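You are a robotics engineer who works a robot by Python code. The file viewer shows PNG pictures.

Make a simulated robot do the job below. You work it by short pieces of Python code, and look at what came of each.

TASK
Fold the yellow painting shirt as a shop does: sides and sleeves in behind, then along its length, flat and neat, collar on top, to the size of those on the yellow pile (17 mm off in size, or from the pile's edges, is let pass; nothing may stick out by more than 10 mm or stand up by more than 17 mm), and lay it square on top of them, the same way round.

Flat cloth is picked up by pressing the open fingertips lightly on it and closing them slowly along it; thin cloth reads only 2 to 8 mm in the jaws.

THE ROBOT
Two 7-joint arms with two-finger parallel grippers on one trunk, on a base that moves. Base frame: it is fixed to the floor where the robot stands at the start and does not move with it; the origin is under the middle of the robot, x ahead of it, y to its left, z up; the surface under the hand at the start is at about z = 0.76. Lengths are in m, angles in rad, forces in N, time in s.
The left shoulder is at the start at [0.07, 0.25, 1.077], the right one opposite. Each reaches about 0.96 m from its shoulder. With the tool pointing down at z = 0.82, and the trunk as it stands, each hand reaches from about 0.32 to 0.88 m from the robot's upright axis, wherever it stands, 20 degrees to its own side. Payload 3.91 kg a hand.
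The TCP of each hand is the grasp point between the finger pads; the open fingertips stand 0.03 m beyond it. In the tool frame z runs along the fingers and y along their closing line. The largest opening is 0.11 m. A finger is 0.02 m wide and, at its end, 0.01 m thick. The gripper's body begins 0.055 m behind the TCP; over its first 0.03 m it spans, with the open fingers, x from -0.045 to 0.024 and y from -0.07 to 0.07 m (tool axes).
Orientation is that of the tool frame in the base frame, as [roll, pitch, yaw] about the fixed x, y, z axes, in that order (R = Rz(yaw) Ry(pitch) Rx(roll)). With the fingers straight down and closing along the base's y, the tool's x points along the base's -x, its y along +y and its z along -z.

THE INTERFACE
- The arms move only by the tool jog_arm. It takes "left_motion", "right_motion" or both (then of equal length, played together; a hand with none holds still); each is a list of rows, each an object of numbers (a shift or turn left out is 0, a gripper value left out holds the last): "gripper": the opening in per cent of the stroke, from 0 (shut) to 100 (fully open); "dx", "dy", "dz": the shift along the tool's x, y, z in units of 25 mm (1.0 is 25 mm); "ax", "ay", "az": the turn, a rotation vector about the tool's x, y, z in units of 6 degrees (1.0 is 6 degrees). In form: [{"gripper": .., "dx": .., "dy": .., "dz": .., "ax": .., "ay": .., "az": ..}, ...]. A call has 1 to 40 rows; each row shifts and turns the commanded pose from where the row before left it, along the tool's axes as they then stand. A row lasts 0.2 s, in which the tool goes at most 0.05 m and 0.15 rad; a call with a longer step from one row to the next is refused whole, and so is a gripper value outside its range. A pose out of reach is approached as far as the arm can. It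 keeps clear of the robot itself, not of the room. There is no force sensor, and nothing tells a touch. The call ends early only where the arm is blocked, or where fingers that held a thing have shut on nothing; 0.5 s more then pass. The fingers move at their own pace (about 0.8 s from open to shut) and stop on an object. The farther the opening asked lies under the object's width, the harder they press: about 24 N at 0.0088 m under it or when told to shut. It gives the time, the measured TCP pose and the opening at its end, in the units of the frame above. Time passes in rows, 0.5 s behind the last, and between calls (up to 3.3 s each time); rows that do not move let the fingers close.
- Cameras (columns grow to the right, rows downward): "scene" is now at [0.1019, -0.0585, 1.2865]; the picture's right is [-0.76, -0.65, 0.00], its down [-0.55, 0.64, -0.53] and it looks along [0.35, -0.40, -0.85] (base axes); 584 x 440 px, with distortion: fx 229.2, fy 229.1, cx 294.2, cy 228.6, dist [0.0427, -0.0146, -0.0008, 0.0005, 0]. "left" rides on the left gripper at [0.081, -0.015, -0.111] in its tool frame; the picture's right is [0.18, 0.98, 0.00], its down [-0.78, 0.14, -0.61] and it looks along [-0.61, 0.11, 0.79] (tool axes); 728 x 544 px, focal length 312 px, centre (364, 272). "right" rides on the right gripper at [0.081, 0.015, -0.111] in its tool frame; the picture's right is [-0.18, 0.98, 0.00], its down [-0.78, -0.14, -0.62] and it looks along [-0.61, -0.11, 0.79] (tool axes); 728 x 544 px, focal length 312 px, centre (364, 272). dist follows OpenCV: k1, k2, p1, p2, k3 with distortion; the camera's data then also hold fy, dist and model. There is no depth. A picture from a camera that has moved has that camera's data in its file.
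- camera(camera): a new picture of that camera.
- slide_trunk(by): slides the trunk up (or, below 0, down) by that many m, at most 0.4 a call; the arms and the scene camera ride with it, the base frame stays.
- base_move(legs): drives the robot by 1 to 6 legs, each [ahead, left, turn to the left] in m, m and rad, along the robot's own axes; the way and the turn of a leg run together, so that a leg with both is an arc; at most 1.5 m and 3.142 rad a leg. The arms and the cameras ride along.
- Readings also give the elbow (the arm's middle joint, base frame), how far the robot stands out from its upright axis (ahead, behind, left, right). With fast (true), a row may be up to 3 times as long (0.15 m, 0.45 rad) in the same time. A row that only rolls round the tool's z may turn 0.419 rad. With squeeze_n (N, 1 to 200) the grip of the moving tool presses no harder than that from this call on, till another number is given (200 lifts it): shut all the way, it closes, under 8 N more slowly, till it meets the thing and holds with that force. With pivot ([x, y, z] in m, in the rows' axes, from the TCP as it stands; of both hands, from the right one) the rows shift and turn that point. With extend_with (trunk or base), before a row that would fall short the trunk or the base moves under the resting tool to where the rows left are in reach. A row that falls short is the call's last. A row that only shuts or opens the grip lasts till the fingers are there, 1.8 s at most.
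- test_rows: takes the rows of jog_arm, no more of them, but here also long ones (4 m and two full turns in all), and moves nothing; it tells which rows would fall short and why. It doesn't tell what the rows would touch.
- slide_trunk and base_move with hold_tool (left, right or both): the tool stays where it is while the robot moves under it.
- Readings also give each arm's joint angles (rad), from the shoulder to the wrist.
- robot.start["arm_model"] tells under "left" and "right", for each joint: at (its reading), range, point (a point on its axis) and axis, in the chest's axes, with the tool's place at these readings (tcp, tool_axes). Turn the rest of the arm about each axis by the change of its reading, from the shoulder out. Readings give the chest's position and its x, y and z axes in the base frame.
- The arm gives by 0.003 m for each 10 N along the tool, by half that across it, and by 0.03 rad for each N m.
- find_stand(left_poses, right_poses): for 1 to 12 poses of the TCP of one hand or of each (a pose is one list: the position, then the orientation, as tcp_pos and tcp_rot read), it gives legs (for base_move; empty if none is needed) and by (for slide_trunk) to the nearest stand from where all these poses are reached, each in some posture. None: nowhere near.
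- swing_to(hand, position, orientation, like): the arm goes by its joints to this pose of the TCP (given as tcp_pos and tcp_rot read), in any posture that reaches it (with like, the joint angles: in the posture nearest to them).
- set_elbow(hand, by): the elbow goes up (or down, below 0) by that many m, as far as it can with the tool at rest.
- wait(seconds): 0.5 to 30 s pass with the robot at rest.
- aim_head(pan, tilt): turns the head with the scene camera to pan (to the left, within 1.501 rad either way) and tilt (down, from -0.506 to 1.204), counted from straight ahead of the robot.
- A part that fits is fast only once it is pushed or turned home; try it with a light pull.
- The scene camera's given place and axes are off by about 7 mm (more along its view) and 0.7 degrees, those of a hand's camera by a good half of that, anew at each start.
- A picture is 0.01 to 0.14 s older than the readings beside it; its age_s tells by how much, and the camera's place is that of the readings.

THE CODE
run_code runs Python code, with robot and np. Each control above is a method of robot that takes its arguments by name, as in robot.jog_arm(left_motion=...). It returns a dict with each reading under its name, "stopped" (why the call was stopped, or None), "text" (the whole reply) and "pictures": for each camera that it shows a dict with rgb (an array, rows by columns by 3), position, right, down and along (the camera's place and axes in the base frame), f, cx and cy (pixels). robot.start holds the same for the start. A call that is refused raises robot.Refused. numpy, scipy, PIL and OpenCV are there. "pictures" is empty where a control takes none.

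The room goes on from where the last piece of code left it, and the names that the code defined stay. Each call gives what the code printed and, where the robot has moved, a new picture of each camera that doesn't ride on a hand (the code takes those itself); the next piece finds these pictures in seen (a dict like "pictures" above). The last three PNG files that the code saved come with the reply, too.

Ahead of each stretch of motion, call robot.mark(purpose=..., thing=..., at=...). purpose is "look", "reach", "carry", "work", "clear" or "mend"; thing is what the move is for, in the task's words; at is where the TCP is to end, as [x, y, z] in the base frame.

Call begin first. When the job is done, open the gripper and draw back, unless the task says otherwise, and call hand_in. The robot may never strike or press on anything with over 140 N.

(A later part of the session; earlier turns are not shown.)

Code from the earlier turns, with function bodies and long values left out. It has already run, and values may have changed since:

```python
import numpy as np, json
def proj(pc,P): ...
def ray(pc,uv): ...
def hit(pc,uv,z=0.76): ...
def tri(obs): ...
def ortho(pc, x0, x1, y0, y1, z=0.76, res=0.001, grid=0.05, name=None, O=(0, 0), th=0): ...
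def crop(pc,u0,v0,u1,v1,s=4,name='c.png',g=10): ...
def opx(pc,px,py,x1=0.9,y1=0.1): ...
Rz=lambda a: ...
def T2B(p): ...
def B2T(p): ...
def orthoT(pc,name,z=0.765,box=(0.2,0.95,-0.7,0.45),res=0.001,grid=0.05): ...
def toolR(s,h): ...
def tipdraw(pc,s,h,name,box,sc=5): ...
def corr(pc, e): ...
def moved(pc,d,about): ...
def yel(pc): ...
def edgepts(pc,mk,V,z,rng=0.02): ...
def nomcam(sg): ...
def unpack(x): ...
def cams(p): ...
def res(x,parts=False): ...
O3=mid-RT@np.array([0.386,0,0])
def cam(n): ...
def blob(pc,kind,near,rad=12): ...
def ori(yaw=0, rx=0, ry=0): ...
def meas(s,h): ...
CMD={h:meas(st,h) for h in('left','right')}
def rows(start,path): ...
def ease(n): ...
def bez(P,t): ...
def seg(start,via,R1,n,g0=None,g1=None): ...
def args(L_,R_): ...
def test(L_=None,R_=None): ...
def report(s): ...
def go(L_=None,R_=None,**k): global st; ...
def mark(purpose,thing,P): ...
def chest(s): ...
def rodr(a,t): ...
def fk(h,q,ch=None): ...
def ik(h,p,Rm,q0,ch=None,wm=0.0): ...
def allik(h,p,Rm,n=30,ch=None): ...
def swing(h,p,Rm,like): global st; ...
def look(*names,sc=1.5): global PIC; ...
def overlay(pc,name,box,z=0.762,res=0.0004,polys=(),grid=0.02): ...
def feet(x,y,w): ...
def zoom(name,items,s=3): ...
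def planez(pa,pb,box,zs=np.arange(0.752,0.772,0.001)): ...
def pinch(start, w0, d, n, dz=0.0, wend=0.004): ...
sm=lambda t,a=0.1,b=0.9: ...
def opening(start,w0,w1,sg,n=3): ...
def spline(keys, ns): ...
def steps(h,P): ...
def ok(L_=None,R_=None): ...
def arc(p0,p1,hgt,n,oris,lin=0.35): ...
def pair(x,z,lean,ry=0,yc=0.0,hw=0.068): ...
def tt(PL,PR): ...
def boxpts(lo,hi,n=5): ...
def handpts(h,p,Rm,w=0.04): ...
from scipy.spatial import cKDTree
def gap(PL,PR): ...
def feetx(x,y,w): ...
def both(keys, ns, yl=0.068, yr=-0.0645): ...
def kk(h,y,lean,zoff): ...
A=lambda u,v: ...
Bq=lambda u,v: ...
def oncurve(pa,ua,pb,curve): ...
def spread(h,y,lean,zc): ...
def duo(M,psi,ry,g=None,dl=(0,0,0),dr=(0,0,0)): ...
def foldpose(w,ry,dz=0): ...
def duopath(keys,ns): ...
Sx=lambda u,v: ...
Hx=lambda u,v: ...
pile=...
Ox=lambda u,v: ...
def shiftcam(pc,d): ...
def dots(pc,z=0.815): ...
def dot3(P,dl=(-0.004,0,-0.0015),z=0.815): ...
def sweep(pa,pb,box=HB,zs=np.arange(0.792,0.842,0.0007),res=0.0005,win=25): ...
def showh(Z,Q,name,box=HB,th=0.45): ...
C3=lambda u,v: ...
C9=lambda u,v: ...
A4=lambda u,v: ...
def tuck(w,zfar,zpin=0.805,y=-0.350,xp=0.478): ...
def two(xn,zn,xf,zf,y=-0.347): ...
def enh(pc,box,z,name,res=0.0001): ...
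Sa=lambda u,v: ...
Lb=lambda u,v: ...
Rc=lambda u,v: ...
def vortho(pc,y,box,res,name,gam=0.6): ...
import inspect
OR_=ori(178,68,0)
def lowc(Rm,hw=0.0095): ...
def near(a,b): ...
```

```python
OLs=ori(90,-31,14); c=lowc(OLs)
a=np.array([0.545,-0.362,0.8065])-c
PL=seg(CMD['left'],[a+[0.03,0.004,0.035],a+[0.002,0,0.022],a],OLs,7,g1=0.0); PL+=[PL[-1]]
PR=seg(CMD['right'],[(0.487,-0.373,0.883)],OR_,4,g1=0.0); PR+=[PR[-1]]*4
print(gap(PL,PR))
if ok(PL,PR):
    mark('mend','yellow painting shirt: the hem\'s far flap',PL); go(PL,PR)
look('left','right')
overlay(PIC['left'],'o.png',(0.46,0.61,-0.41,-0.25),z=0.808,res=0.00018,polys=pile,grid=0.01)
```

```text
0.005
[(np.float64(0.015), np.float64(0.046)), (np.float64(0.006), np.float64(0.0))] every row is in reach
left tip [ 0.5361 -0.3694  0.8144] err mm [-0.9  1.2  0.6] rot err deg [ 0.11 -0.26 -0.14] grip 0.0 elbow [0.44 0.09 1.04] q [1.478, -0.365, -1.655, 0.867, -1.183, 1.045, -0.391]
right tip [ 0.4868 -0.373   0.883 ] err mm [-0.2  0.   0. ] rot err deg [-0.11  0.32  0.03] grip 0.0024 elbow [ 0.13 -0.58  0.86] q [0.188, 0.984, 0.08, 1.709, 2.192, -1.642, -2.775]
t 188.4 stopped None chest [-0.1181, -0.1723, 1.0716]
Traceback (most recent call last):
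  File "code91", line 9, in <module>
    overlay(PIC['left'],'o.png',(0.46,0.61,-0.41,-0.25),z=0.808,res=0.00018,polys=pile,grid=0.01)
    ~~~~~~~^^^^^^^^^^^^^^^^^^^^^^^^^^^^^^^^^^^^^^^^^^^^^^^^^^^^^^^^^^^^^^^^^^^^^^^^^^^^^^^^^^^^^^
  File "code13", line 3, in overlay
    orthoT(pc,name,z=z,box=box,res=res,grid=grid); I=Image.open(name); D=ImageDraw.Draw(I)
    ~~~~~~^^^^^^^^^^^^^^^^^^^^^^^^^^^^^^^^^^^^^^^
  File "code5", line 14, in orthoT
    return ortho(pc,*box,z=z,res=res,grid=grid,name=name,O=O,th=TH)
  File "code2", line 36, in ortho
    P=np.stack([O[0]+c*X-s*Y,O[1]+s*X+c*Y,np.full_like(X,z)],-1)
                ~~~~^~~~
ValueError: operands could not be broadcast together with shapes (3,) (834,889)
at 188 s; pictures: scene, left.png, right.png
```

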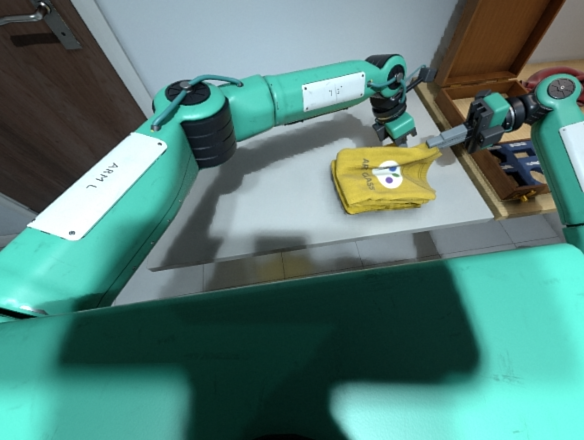

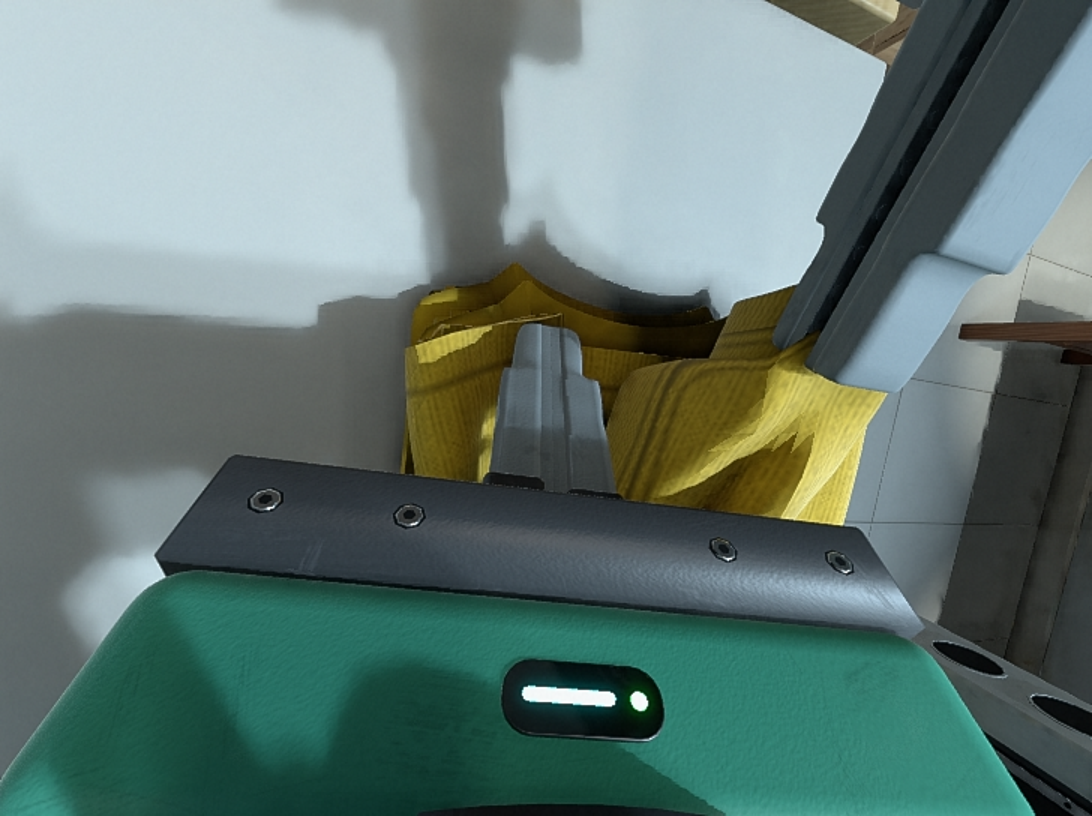

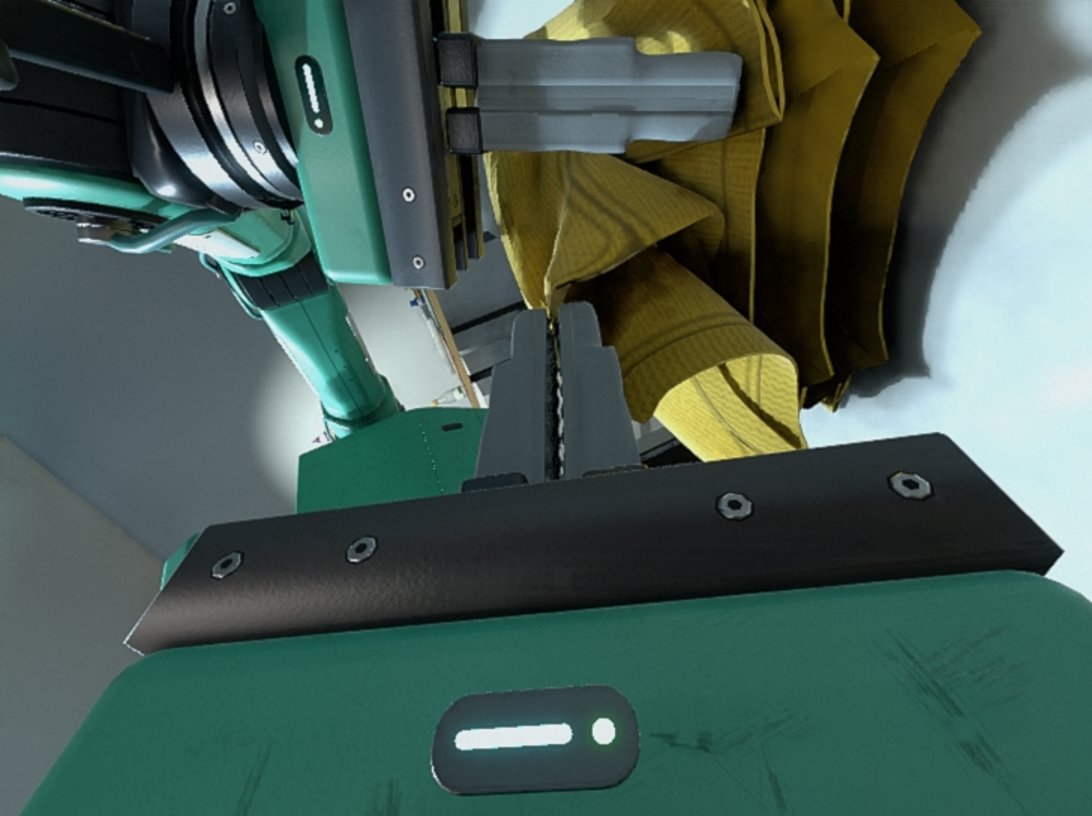

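```python
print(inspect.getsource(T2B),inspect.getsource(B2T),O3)
O=np.array(O3[:2])
a=CMD['left'][0]+[0,0,-0.0012]; b=a+[-0.027,0.006,0]
PL=[(a,OLs,0.0)]+seg((a,OLs),[b],OLs,7,g1=0.0)
print(near(PL[-1],CMD['right']))
if ok(PL):
    mark('mend','yellow painting shirt: stroke the hem\'s far flap inward',PL); go(PL)
look('left','right')
overlay(PIC['left'],'o.png',(0.46,0.61,-0.41,-0.25),z=0.808,res=0.00018,polys=pile,grid=0.01)
```

```text
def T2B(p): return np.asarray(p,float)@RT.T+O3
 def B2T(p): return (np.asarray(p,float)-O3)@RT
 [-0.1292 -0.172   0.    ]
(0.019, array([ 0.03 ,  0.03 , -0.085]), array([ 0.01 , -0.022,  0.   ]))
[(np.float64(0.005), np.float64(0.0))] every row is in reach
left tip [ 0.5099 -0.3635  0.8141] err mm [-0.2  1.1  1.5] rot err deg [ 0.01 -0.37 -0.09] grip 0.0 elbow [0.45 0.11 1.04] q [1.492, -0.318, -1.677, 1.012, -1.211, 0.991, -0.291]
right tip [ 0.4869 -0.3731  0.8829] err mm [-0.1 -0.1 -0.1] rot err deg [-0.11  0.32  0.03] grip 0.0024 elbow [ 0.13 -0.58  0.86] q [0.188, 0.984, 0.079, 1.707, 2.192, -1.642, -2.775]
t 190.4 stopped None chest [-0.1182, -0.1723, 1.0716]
at 190 s; pictures: scene, left.png, right.png, o.png
```

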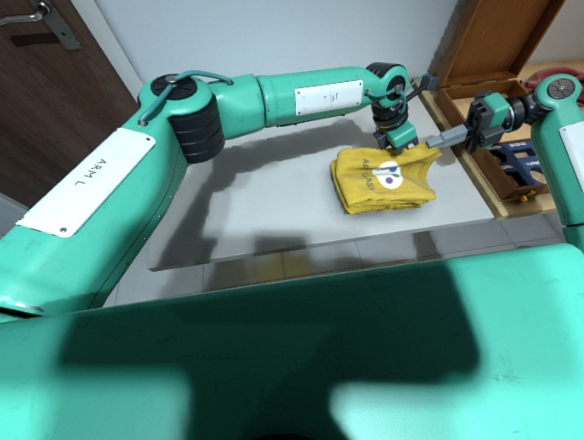

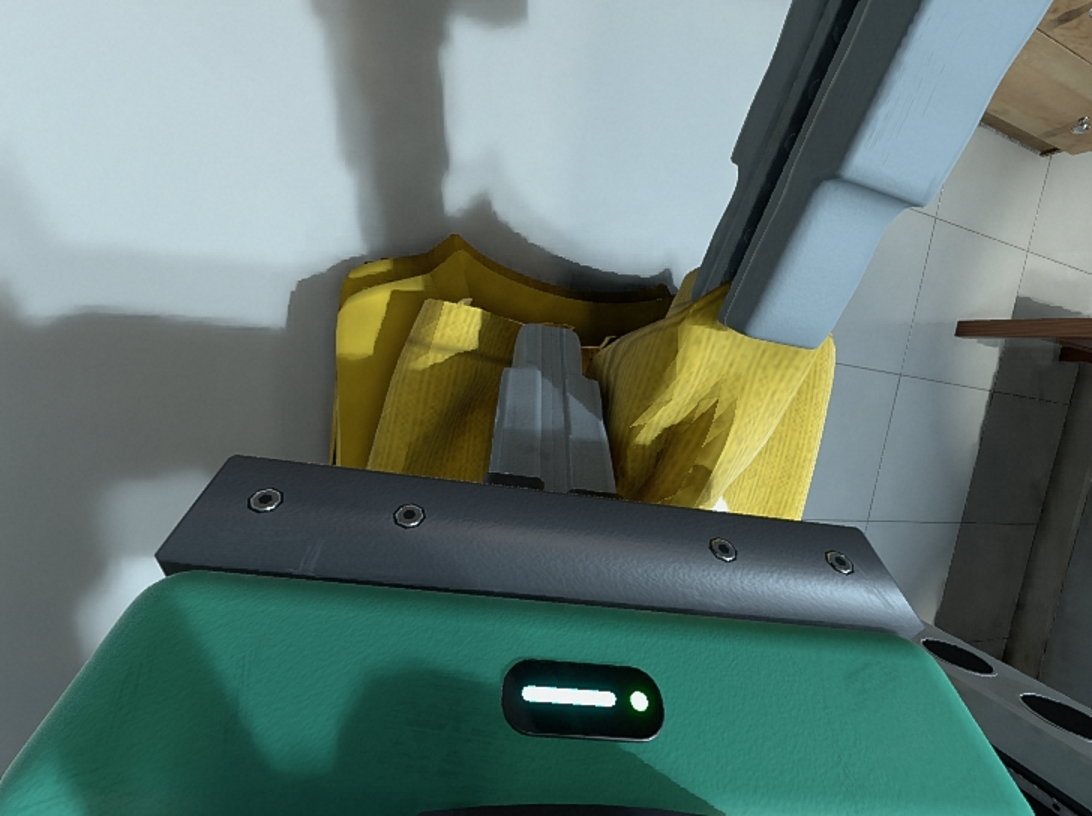

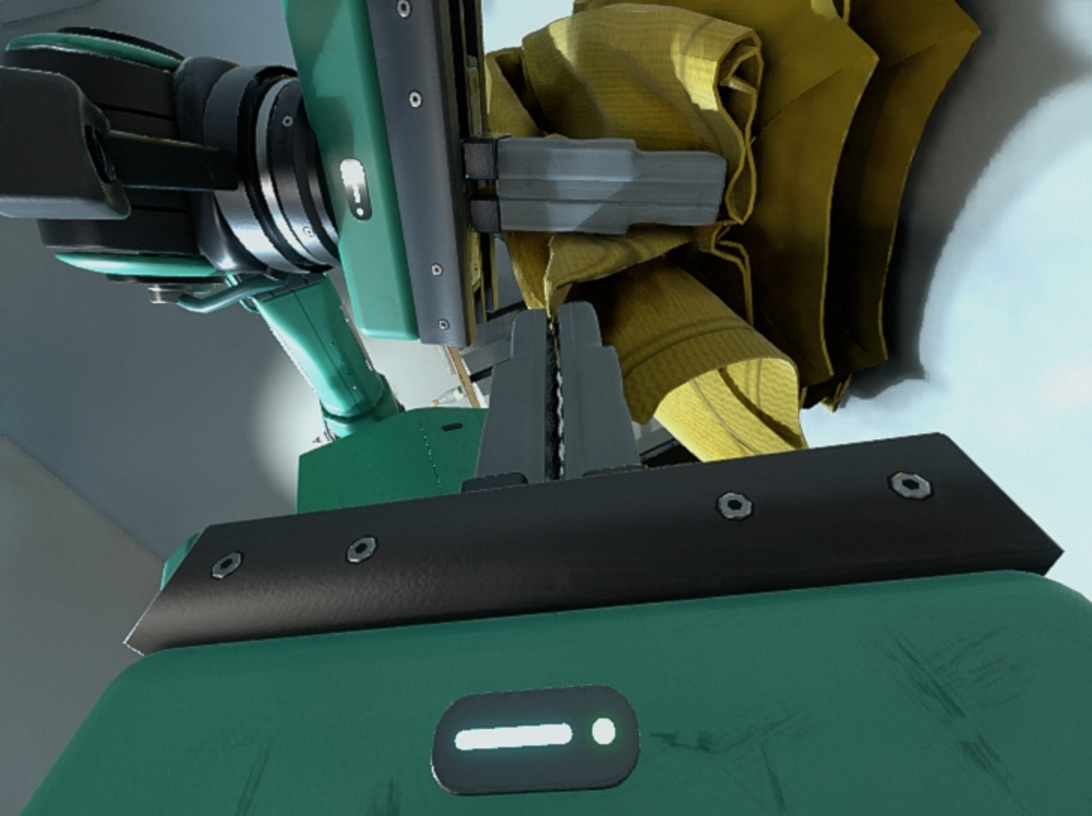

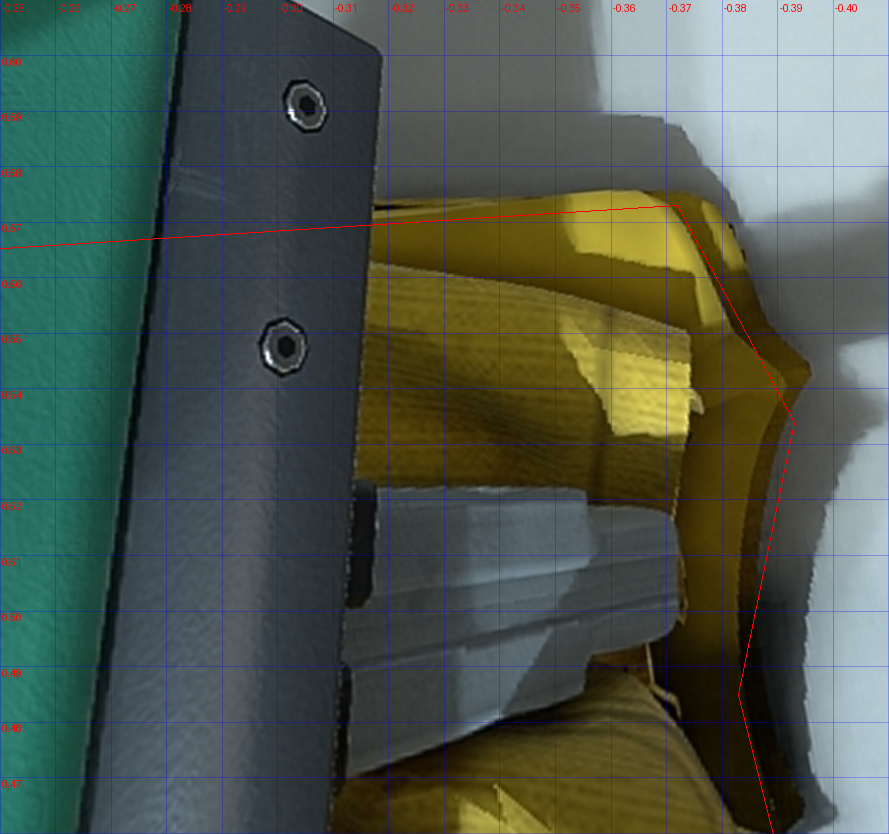

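```python
b=CMD['left'][0]
PL=[(b+[0,0,z],OLs,0.0) for z in(0.001,0.002,0.003,0.004,0.005,0.0065,0.008,0.010)]
if ok(PL):
    mark('mend','yellow painting shirt: ease off the hem\'s far flap',PL); go(PL)
look('left','right')
overlay(PIC['left'],'o.png',(0.46,0.61,-0.41,-0.25),z=0.808,res=0.00018,polys=pile,grid=0.01)
```

```text
[(np.float64(0.002), np.float64(0.0))] every row is in reach
left tip [ 0.5096 -0.3634  0.8224] err mm [-0.5  1.2 -0.2] rot err deg [ 0.11 -0.26 -0.14] grip 0.0 elbow [0.45 0.11 1.04] q [1.504, -0.318, -1.669, 1.016, -1.206, 1.002, -0.286]
right tip [ 0.4869 -0.3731  0.883 ] err mm [-0.1 -0.1  0. ] rot err deg [-0.11  0.32  0.03] grip 0.0024 elbow [ 0.13 -0.58  0.86] q [0.188, 0.984, 0.08, 1.707, 2.192, -1.642, -2.775]
t 192.3 stopped None chest [-0.1181, -0.1724, 1.0716]
at 192 s; pictures: scene, left.png, right.png, o.png
```

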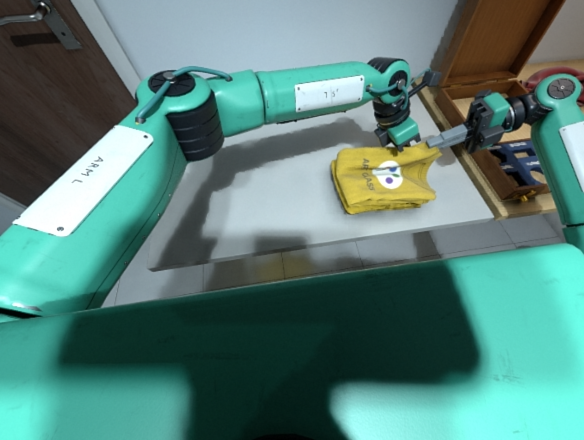

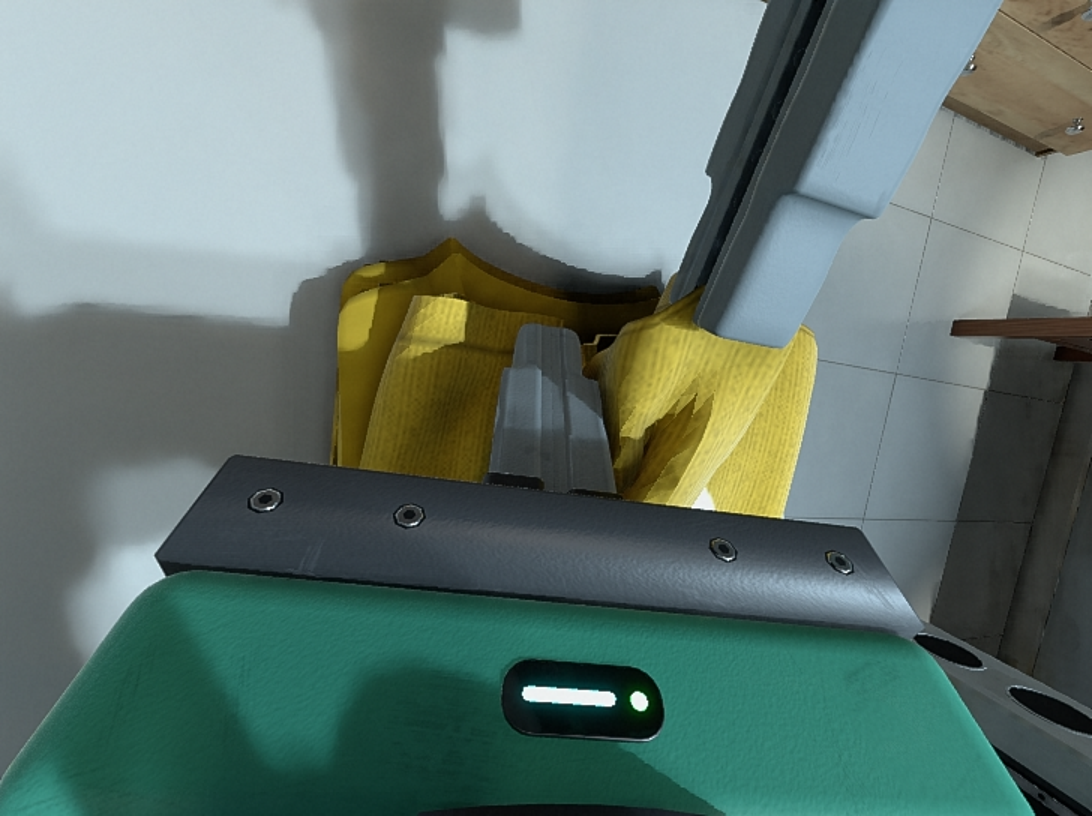

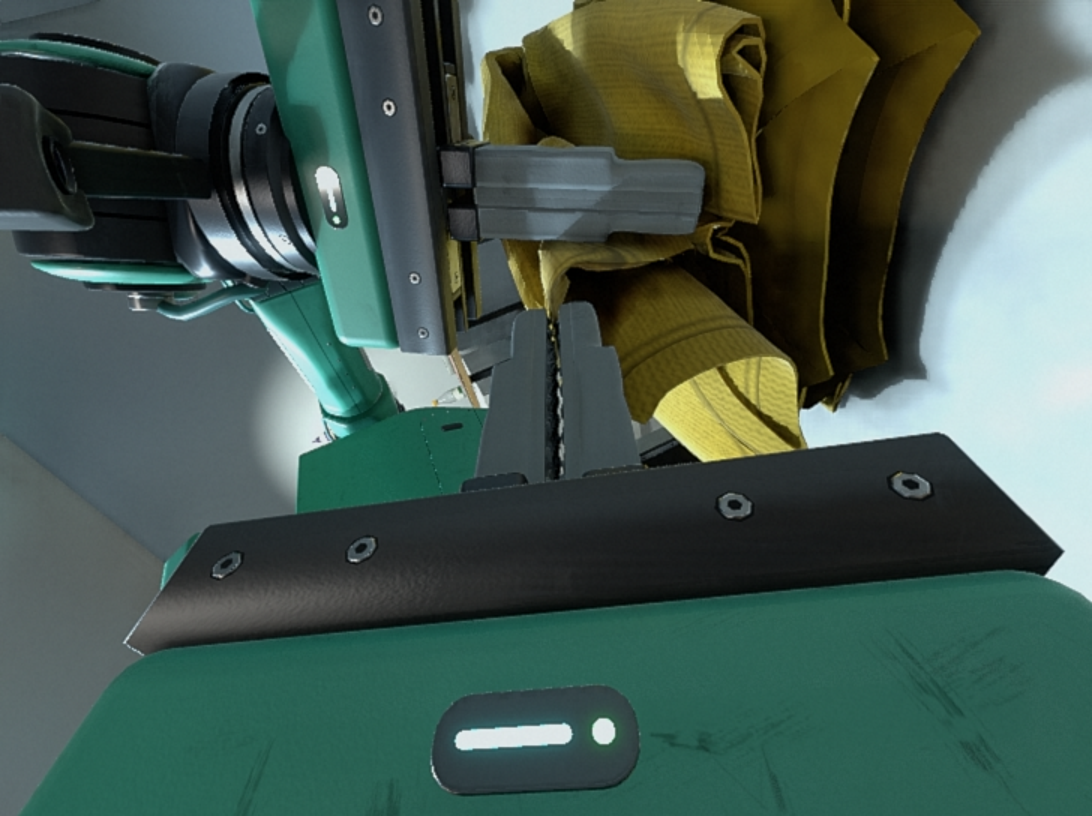

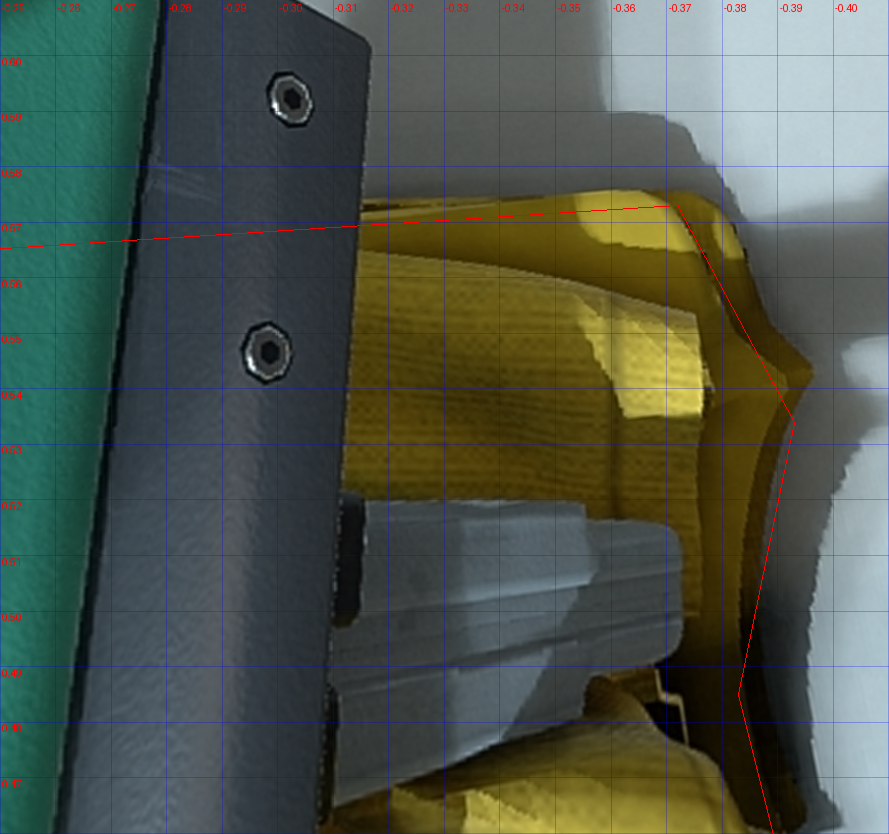

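```python
vortho(PIC['right'],-0.37,(0.45,0.57,0.79,0.86),0.00011,'v.png',gam=0.55)
crop(PIC['right'],430,0,540,230,s=5,name='c.png',g=0)
```

```text
at 192 s; pictures: v.png, c.png
```

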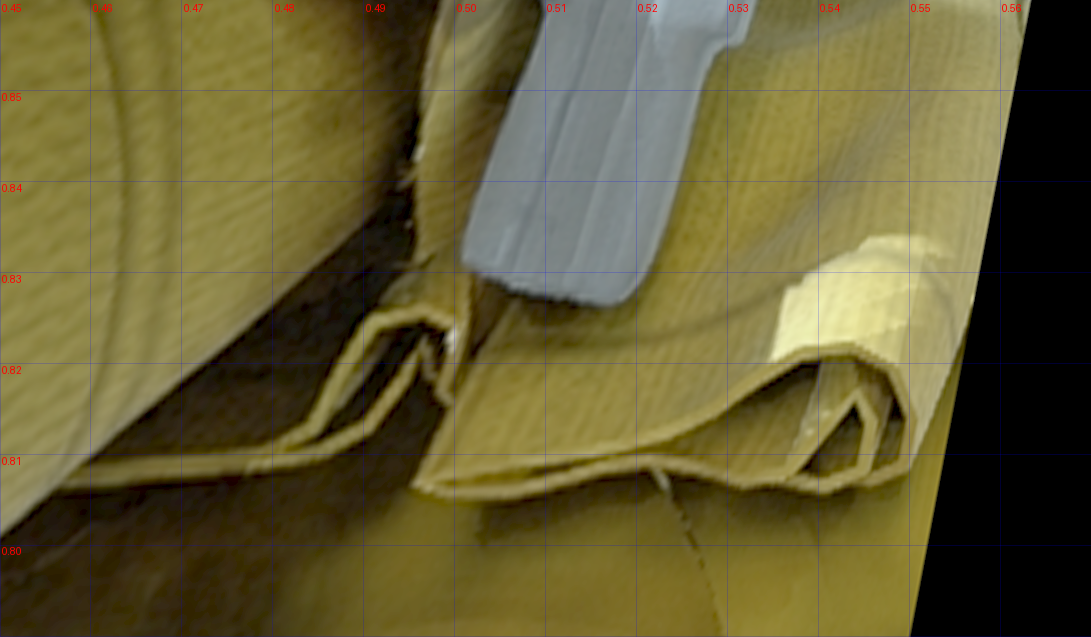

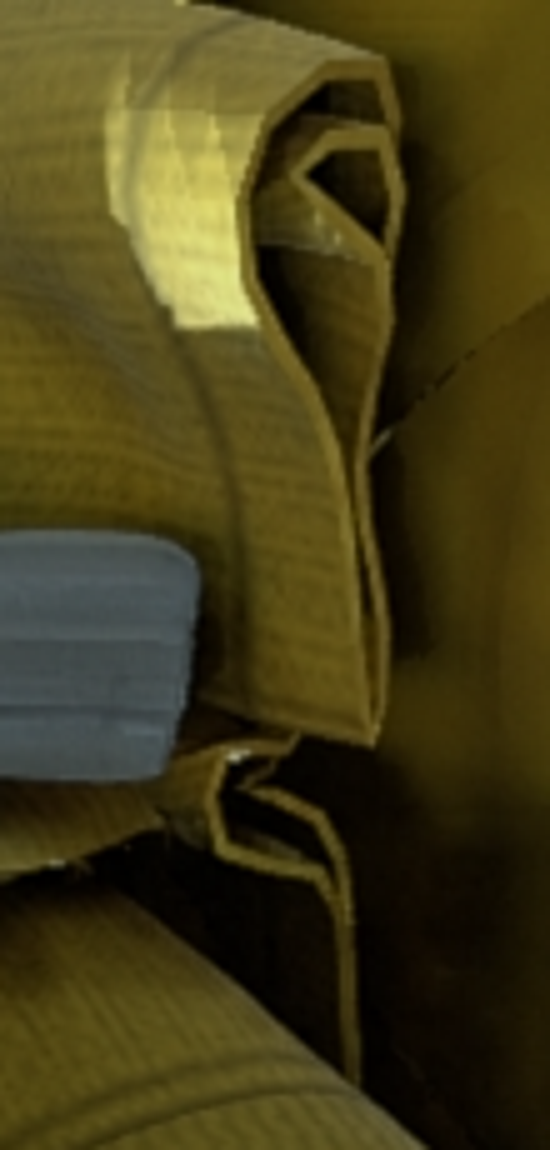

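```python
b=np.array([0.513,-0.3646,0.8128]); e=b+[0.030,-0.006,0]
OLq=ori(90,-34,0)
PL=[(b+[0,0,0.004],OLs,0.0),(b,OLs,0.0)]+seg((b,OLs),[e],OLs,6,g1=0.0)
up=seg((e,OLs),[e+[0,0,0.015],(0.538,-0.378,0.834)],OLq,4,g1=0.024); up[0]=(up[0][0],up[0][1],0.0); PL+=up
print([near(p,CMD['right'])[0] for p in PL])
if ok(PL):
    mark('mend','yellow painting shirt: smooth the hem\'s pleat out',PL); go(PL)
look('left','right')
overlay(PIC['left'],'o.png',(0.46,0.61,-0.41,-0.25),z=0.808,res=0.00018,polys=pile,grid=0.01)
```

```text
[0.021, 0.02, 0.019, 0.018, 0.017, 0.018, 0.018, 0.018, 0.02, 0.021, 0.021, 0.02]
[(np.float64(0.008), np.float64(0.075))] every row is in reach
left tip [ 0.5367 -0.3765  0.8341] err mm [-1.3  1.5  0.1] rot err deg [-0.03  0.17 -0.28] grip 0.0241 elbow [0.45 0.11 1.07] q [1.59, -0.319, -1.751, 1.073, -1.332, 0.831, -0.237]
right tip [ 0.4867 -0.373   0.8833] err mm [-0.3  0.   0.3] rot err deg [-0.11  0.32  0.03] grip 0.0024 elbow [ 0.13 -0.58  0.86] q [0.192, 0.984, 0.08, 1.709, 2.194, -1.642, -2.773]
t 195.0 stopped None chest [-0.118, -0.1723, 1.0704]
at 195 s; pictures: scene, left.png, right.png, o.png
```

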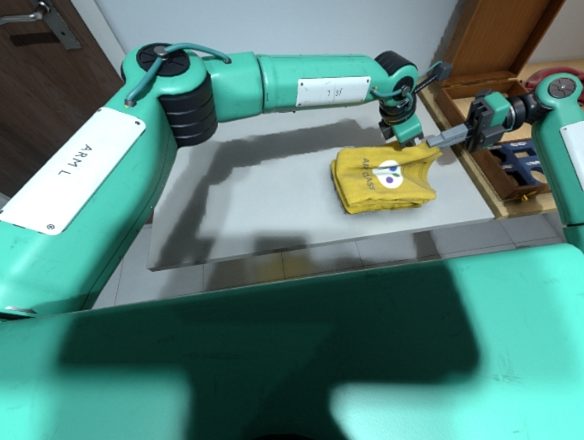

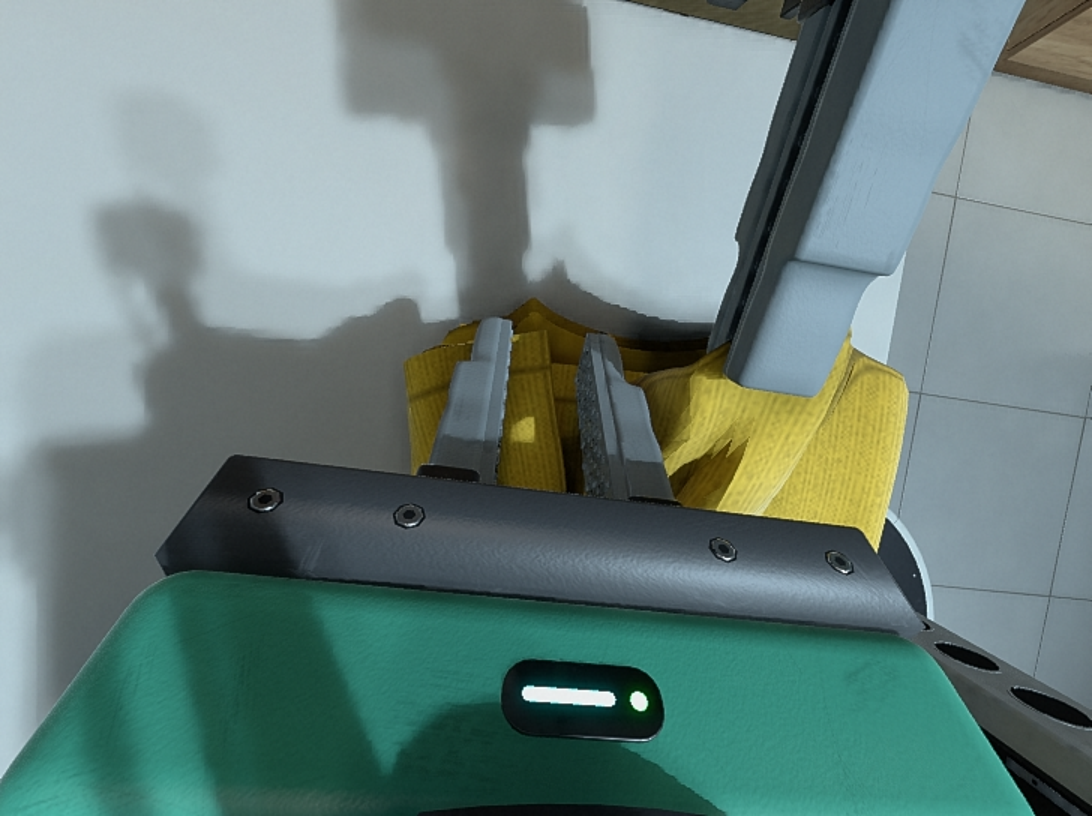

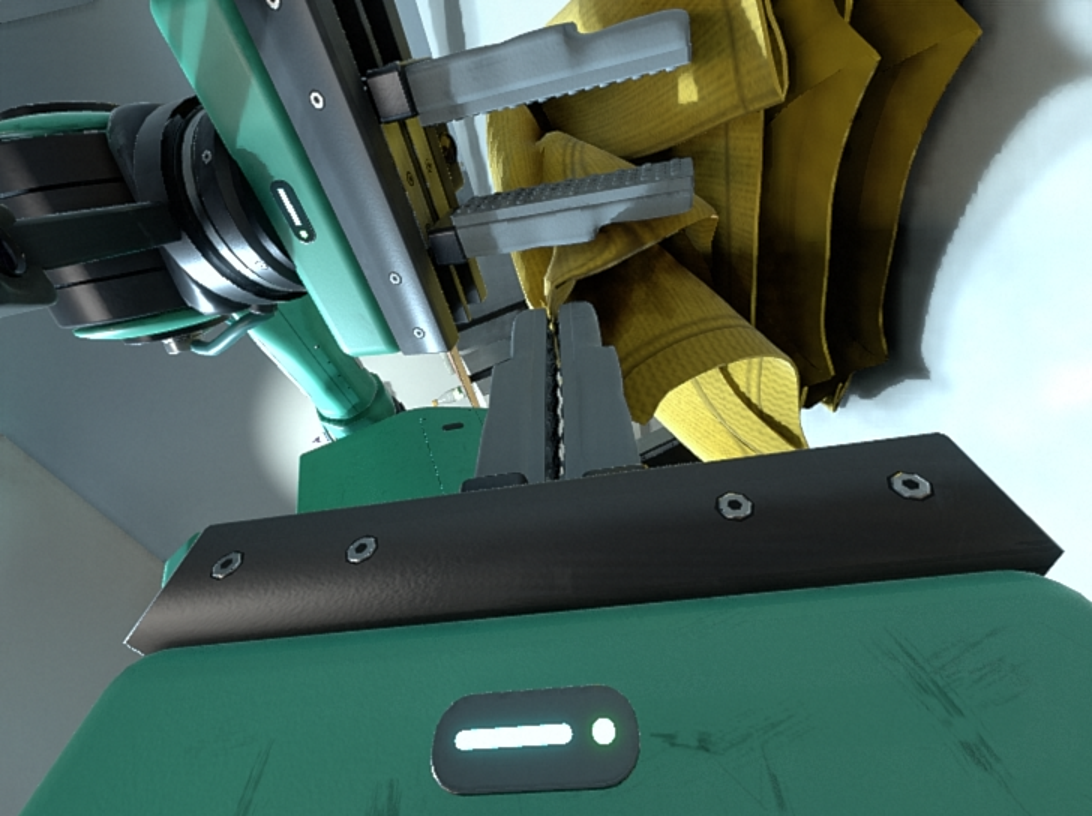

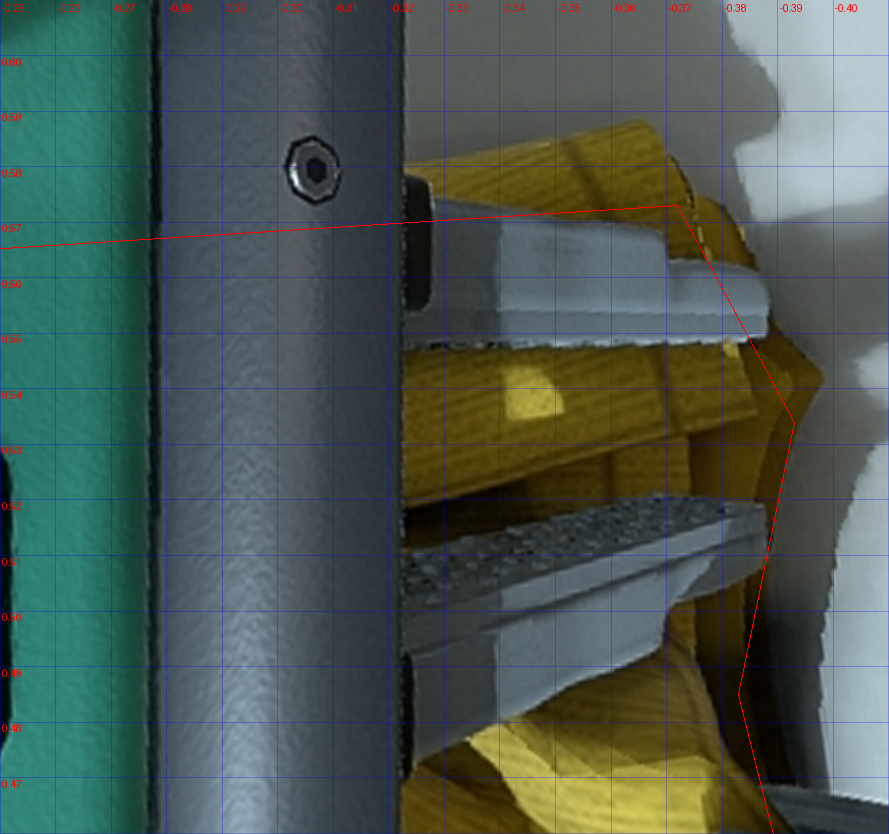

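```python
OLq=ori(90,-37,0); c=lowc(OLq); c[0]=0
a=np.array([0.542,-0.3772,0.803])-c
PL=seg(CMD['left'],[a+[0,0,0.012],a],OLq,5,g1=0.022); PL+=[PL[-1]]
PR=seg(CMD['right'],[(0.483,-0.374,0.873)],OR_,3,g1=0.0); PR+=[PR[-1]]*3
print(a,[near(p,q)[0] for p,q in zip(PL,PR)])
if ok(PL,PR):
    mark('mend','yellow painting shirt: corner of the hem\'s far flap',PL); go(PL,PR)
look('left','right')
overlay(PIC['left'],'o.png',(0.49,0.60,-0.41,-0.31),z=0.808,res=0.00012,polys=pile,grid=0.01)
```

```text
[ 0.542  -0.3852  0.809 ] [0.019, 0.017, 0.013, 0.009, 0.008, 0.008]
[(np.float64(0.007), np.float64(0.013)), (np.float64(0.005), np.float64(0.0))] every row is in reach
left tip [ 0.5415 -0.3841  0.8124] err mm [-0.5  1.1  3.4] rot err deg [-0.13 -0.07  0.  ] grip 0.021 elbow [0.45 0.11 1.05] q [1.532, -0.323, -1.761, 1.051, -1.354, 0.763, -0.265]
right tip [ 0.4824 -0.3743  0.8728] err mm [-0.6 -0.3 -0.2] rot err deg [-0.12 -0.08  0.03] grip 0.0024 elbow [ 0.12 -0.58  0.86] q [0.157, 0.977, 0.096, 1.71, 2.183, -1.641, -2.8]
t 196.4 stopped None chest [-0.1183, -0.1718, 1.0706]
at 196 s; pictures: scene, left.png, right.png, o.png
```

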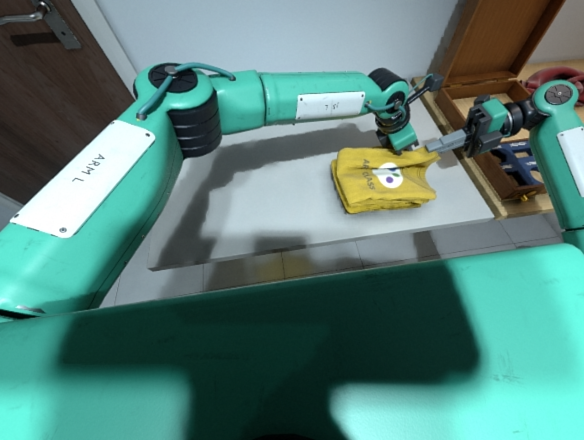

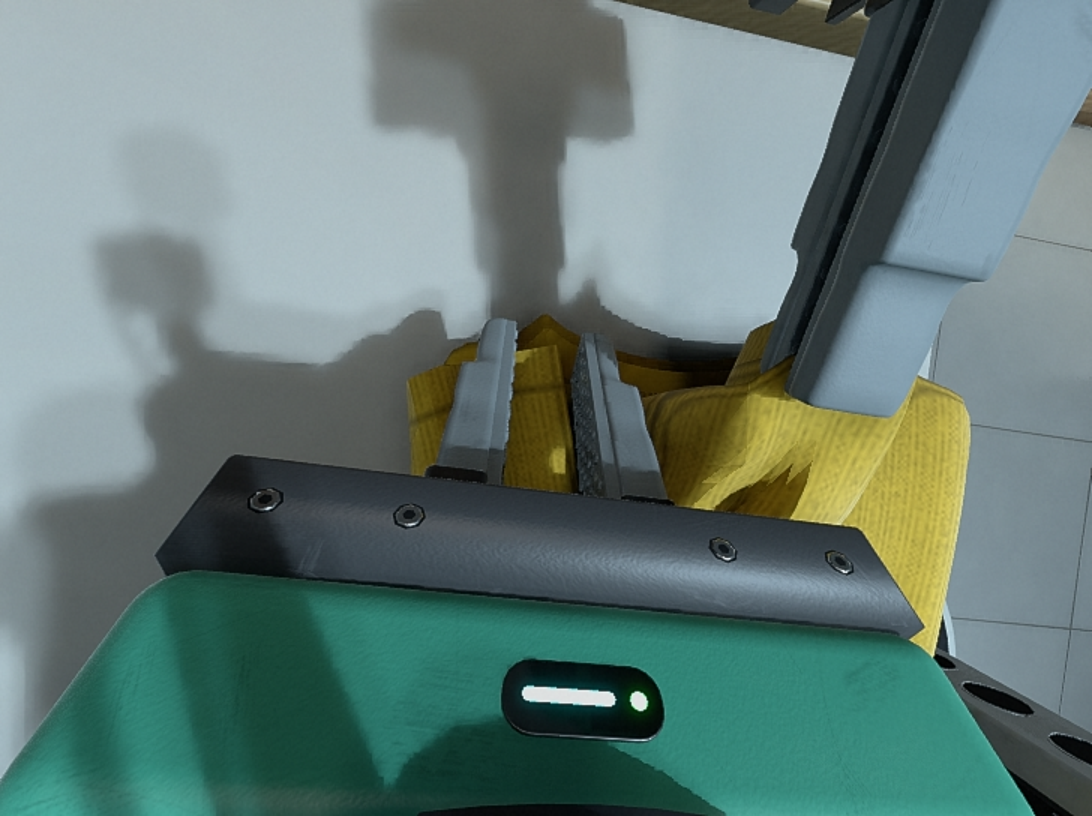

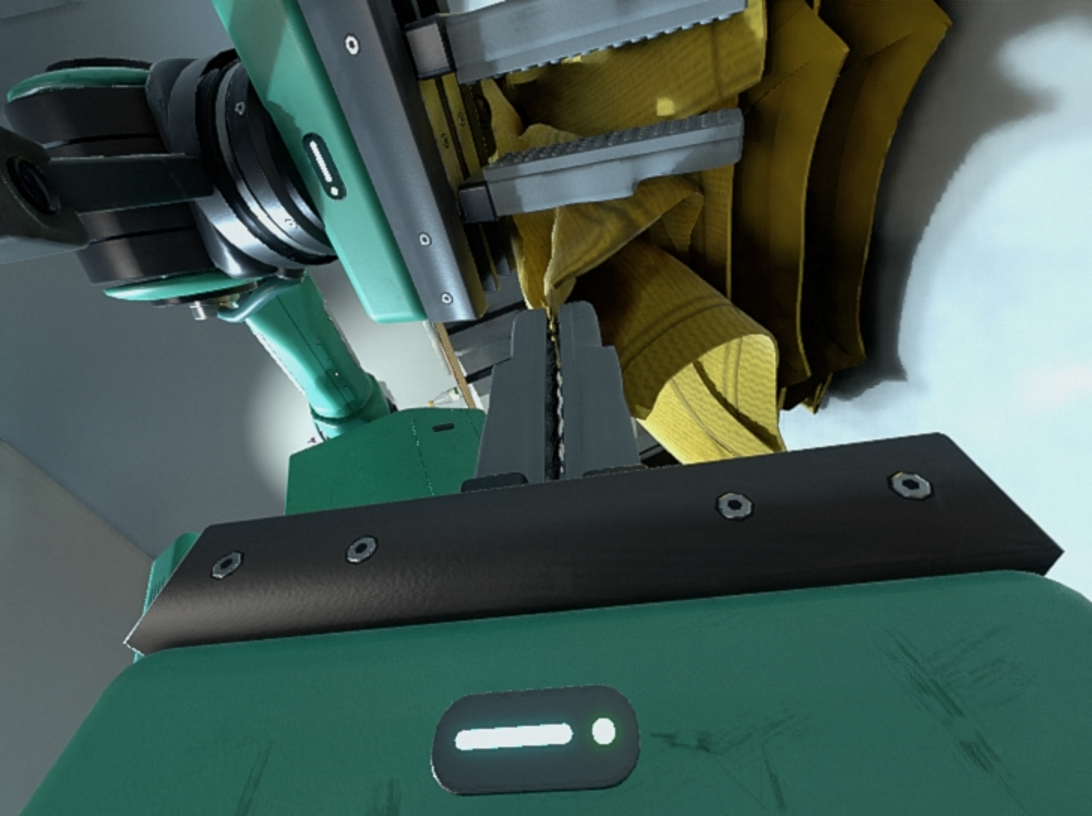

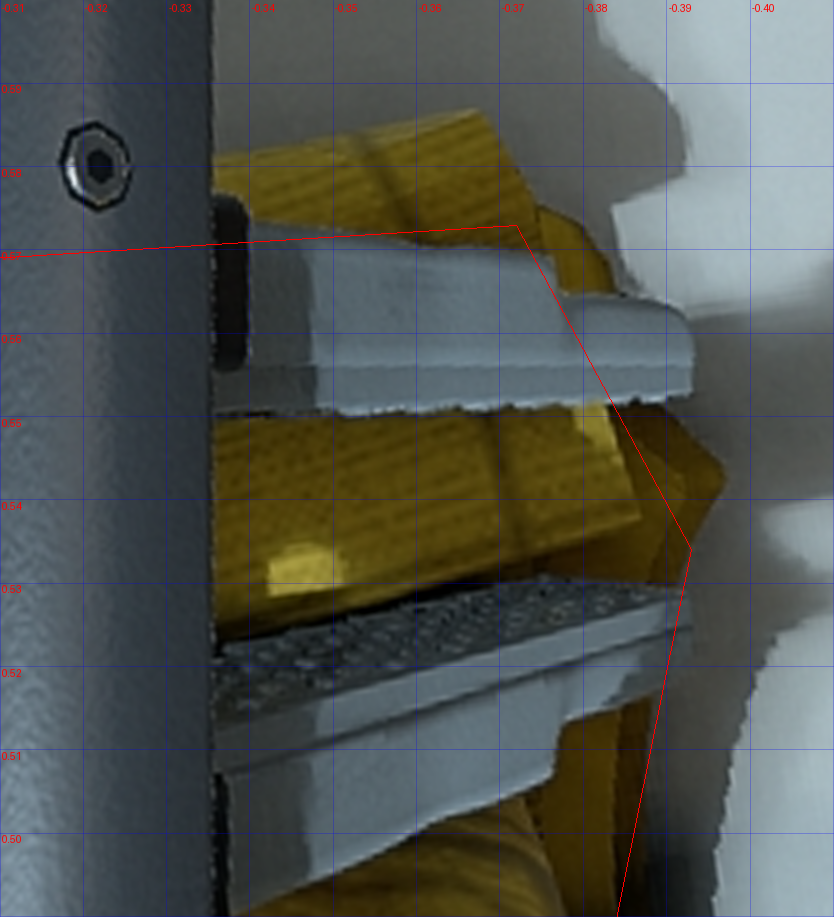

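```python
PL=pinch((CMD['left'][0]+[0,-0.001,0],OLq),0.022,np.array([0.35,0,0.]),5,dz=0.001)[1:-1]
q=PL[-1][0]
PL+=seg((q,OLq),[q+[0,0.002,0.008],q+[0,0.006,0.018]],OLq,3,g1=0.0)
if ok(PL):
    mark('mend','yellow painting shirt: lift the corner of the hem\'s far flap',PL); go(PL)
look('left','right')
overlay(PIC['left'],'o.png',(0.49,0.60,-0.41,-0.31),z=0.812,res=0.00012,polys=pile,grid=0.01)
```

```text
[(np.float64(0.008), np.float64(0.0))] every row is in reach
left tip [ 0.5452 -0.3787  0.8287] err mm [0.  1.5 0.7] rot err deg [-0.01 -0.26  0.03] grip 0.0021 elbow [0.45 0.11 1.06] q [1.56, -0.304, -1.745, 1.073, -1.349, 0.78, -0.258]
right tip [ 0.4827 -0.3745  0.8726] err mm [-0.3 -0.5 -0.4] rot err deg [-0.12 -0.08  0.03] grip 0.0024 elbow [ 0.12 -0.58  0.86] q [0.157, 0.977, 0.098, 1.712, 2.185, -1.641, -2.798]
t 200.0 stopped None chest [-0.1178, -0.1725, 1.0704]
at 200 s; pictures: scene, left.png, right.png, o.png
```

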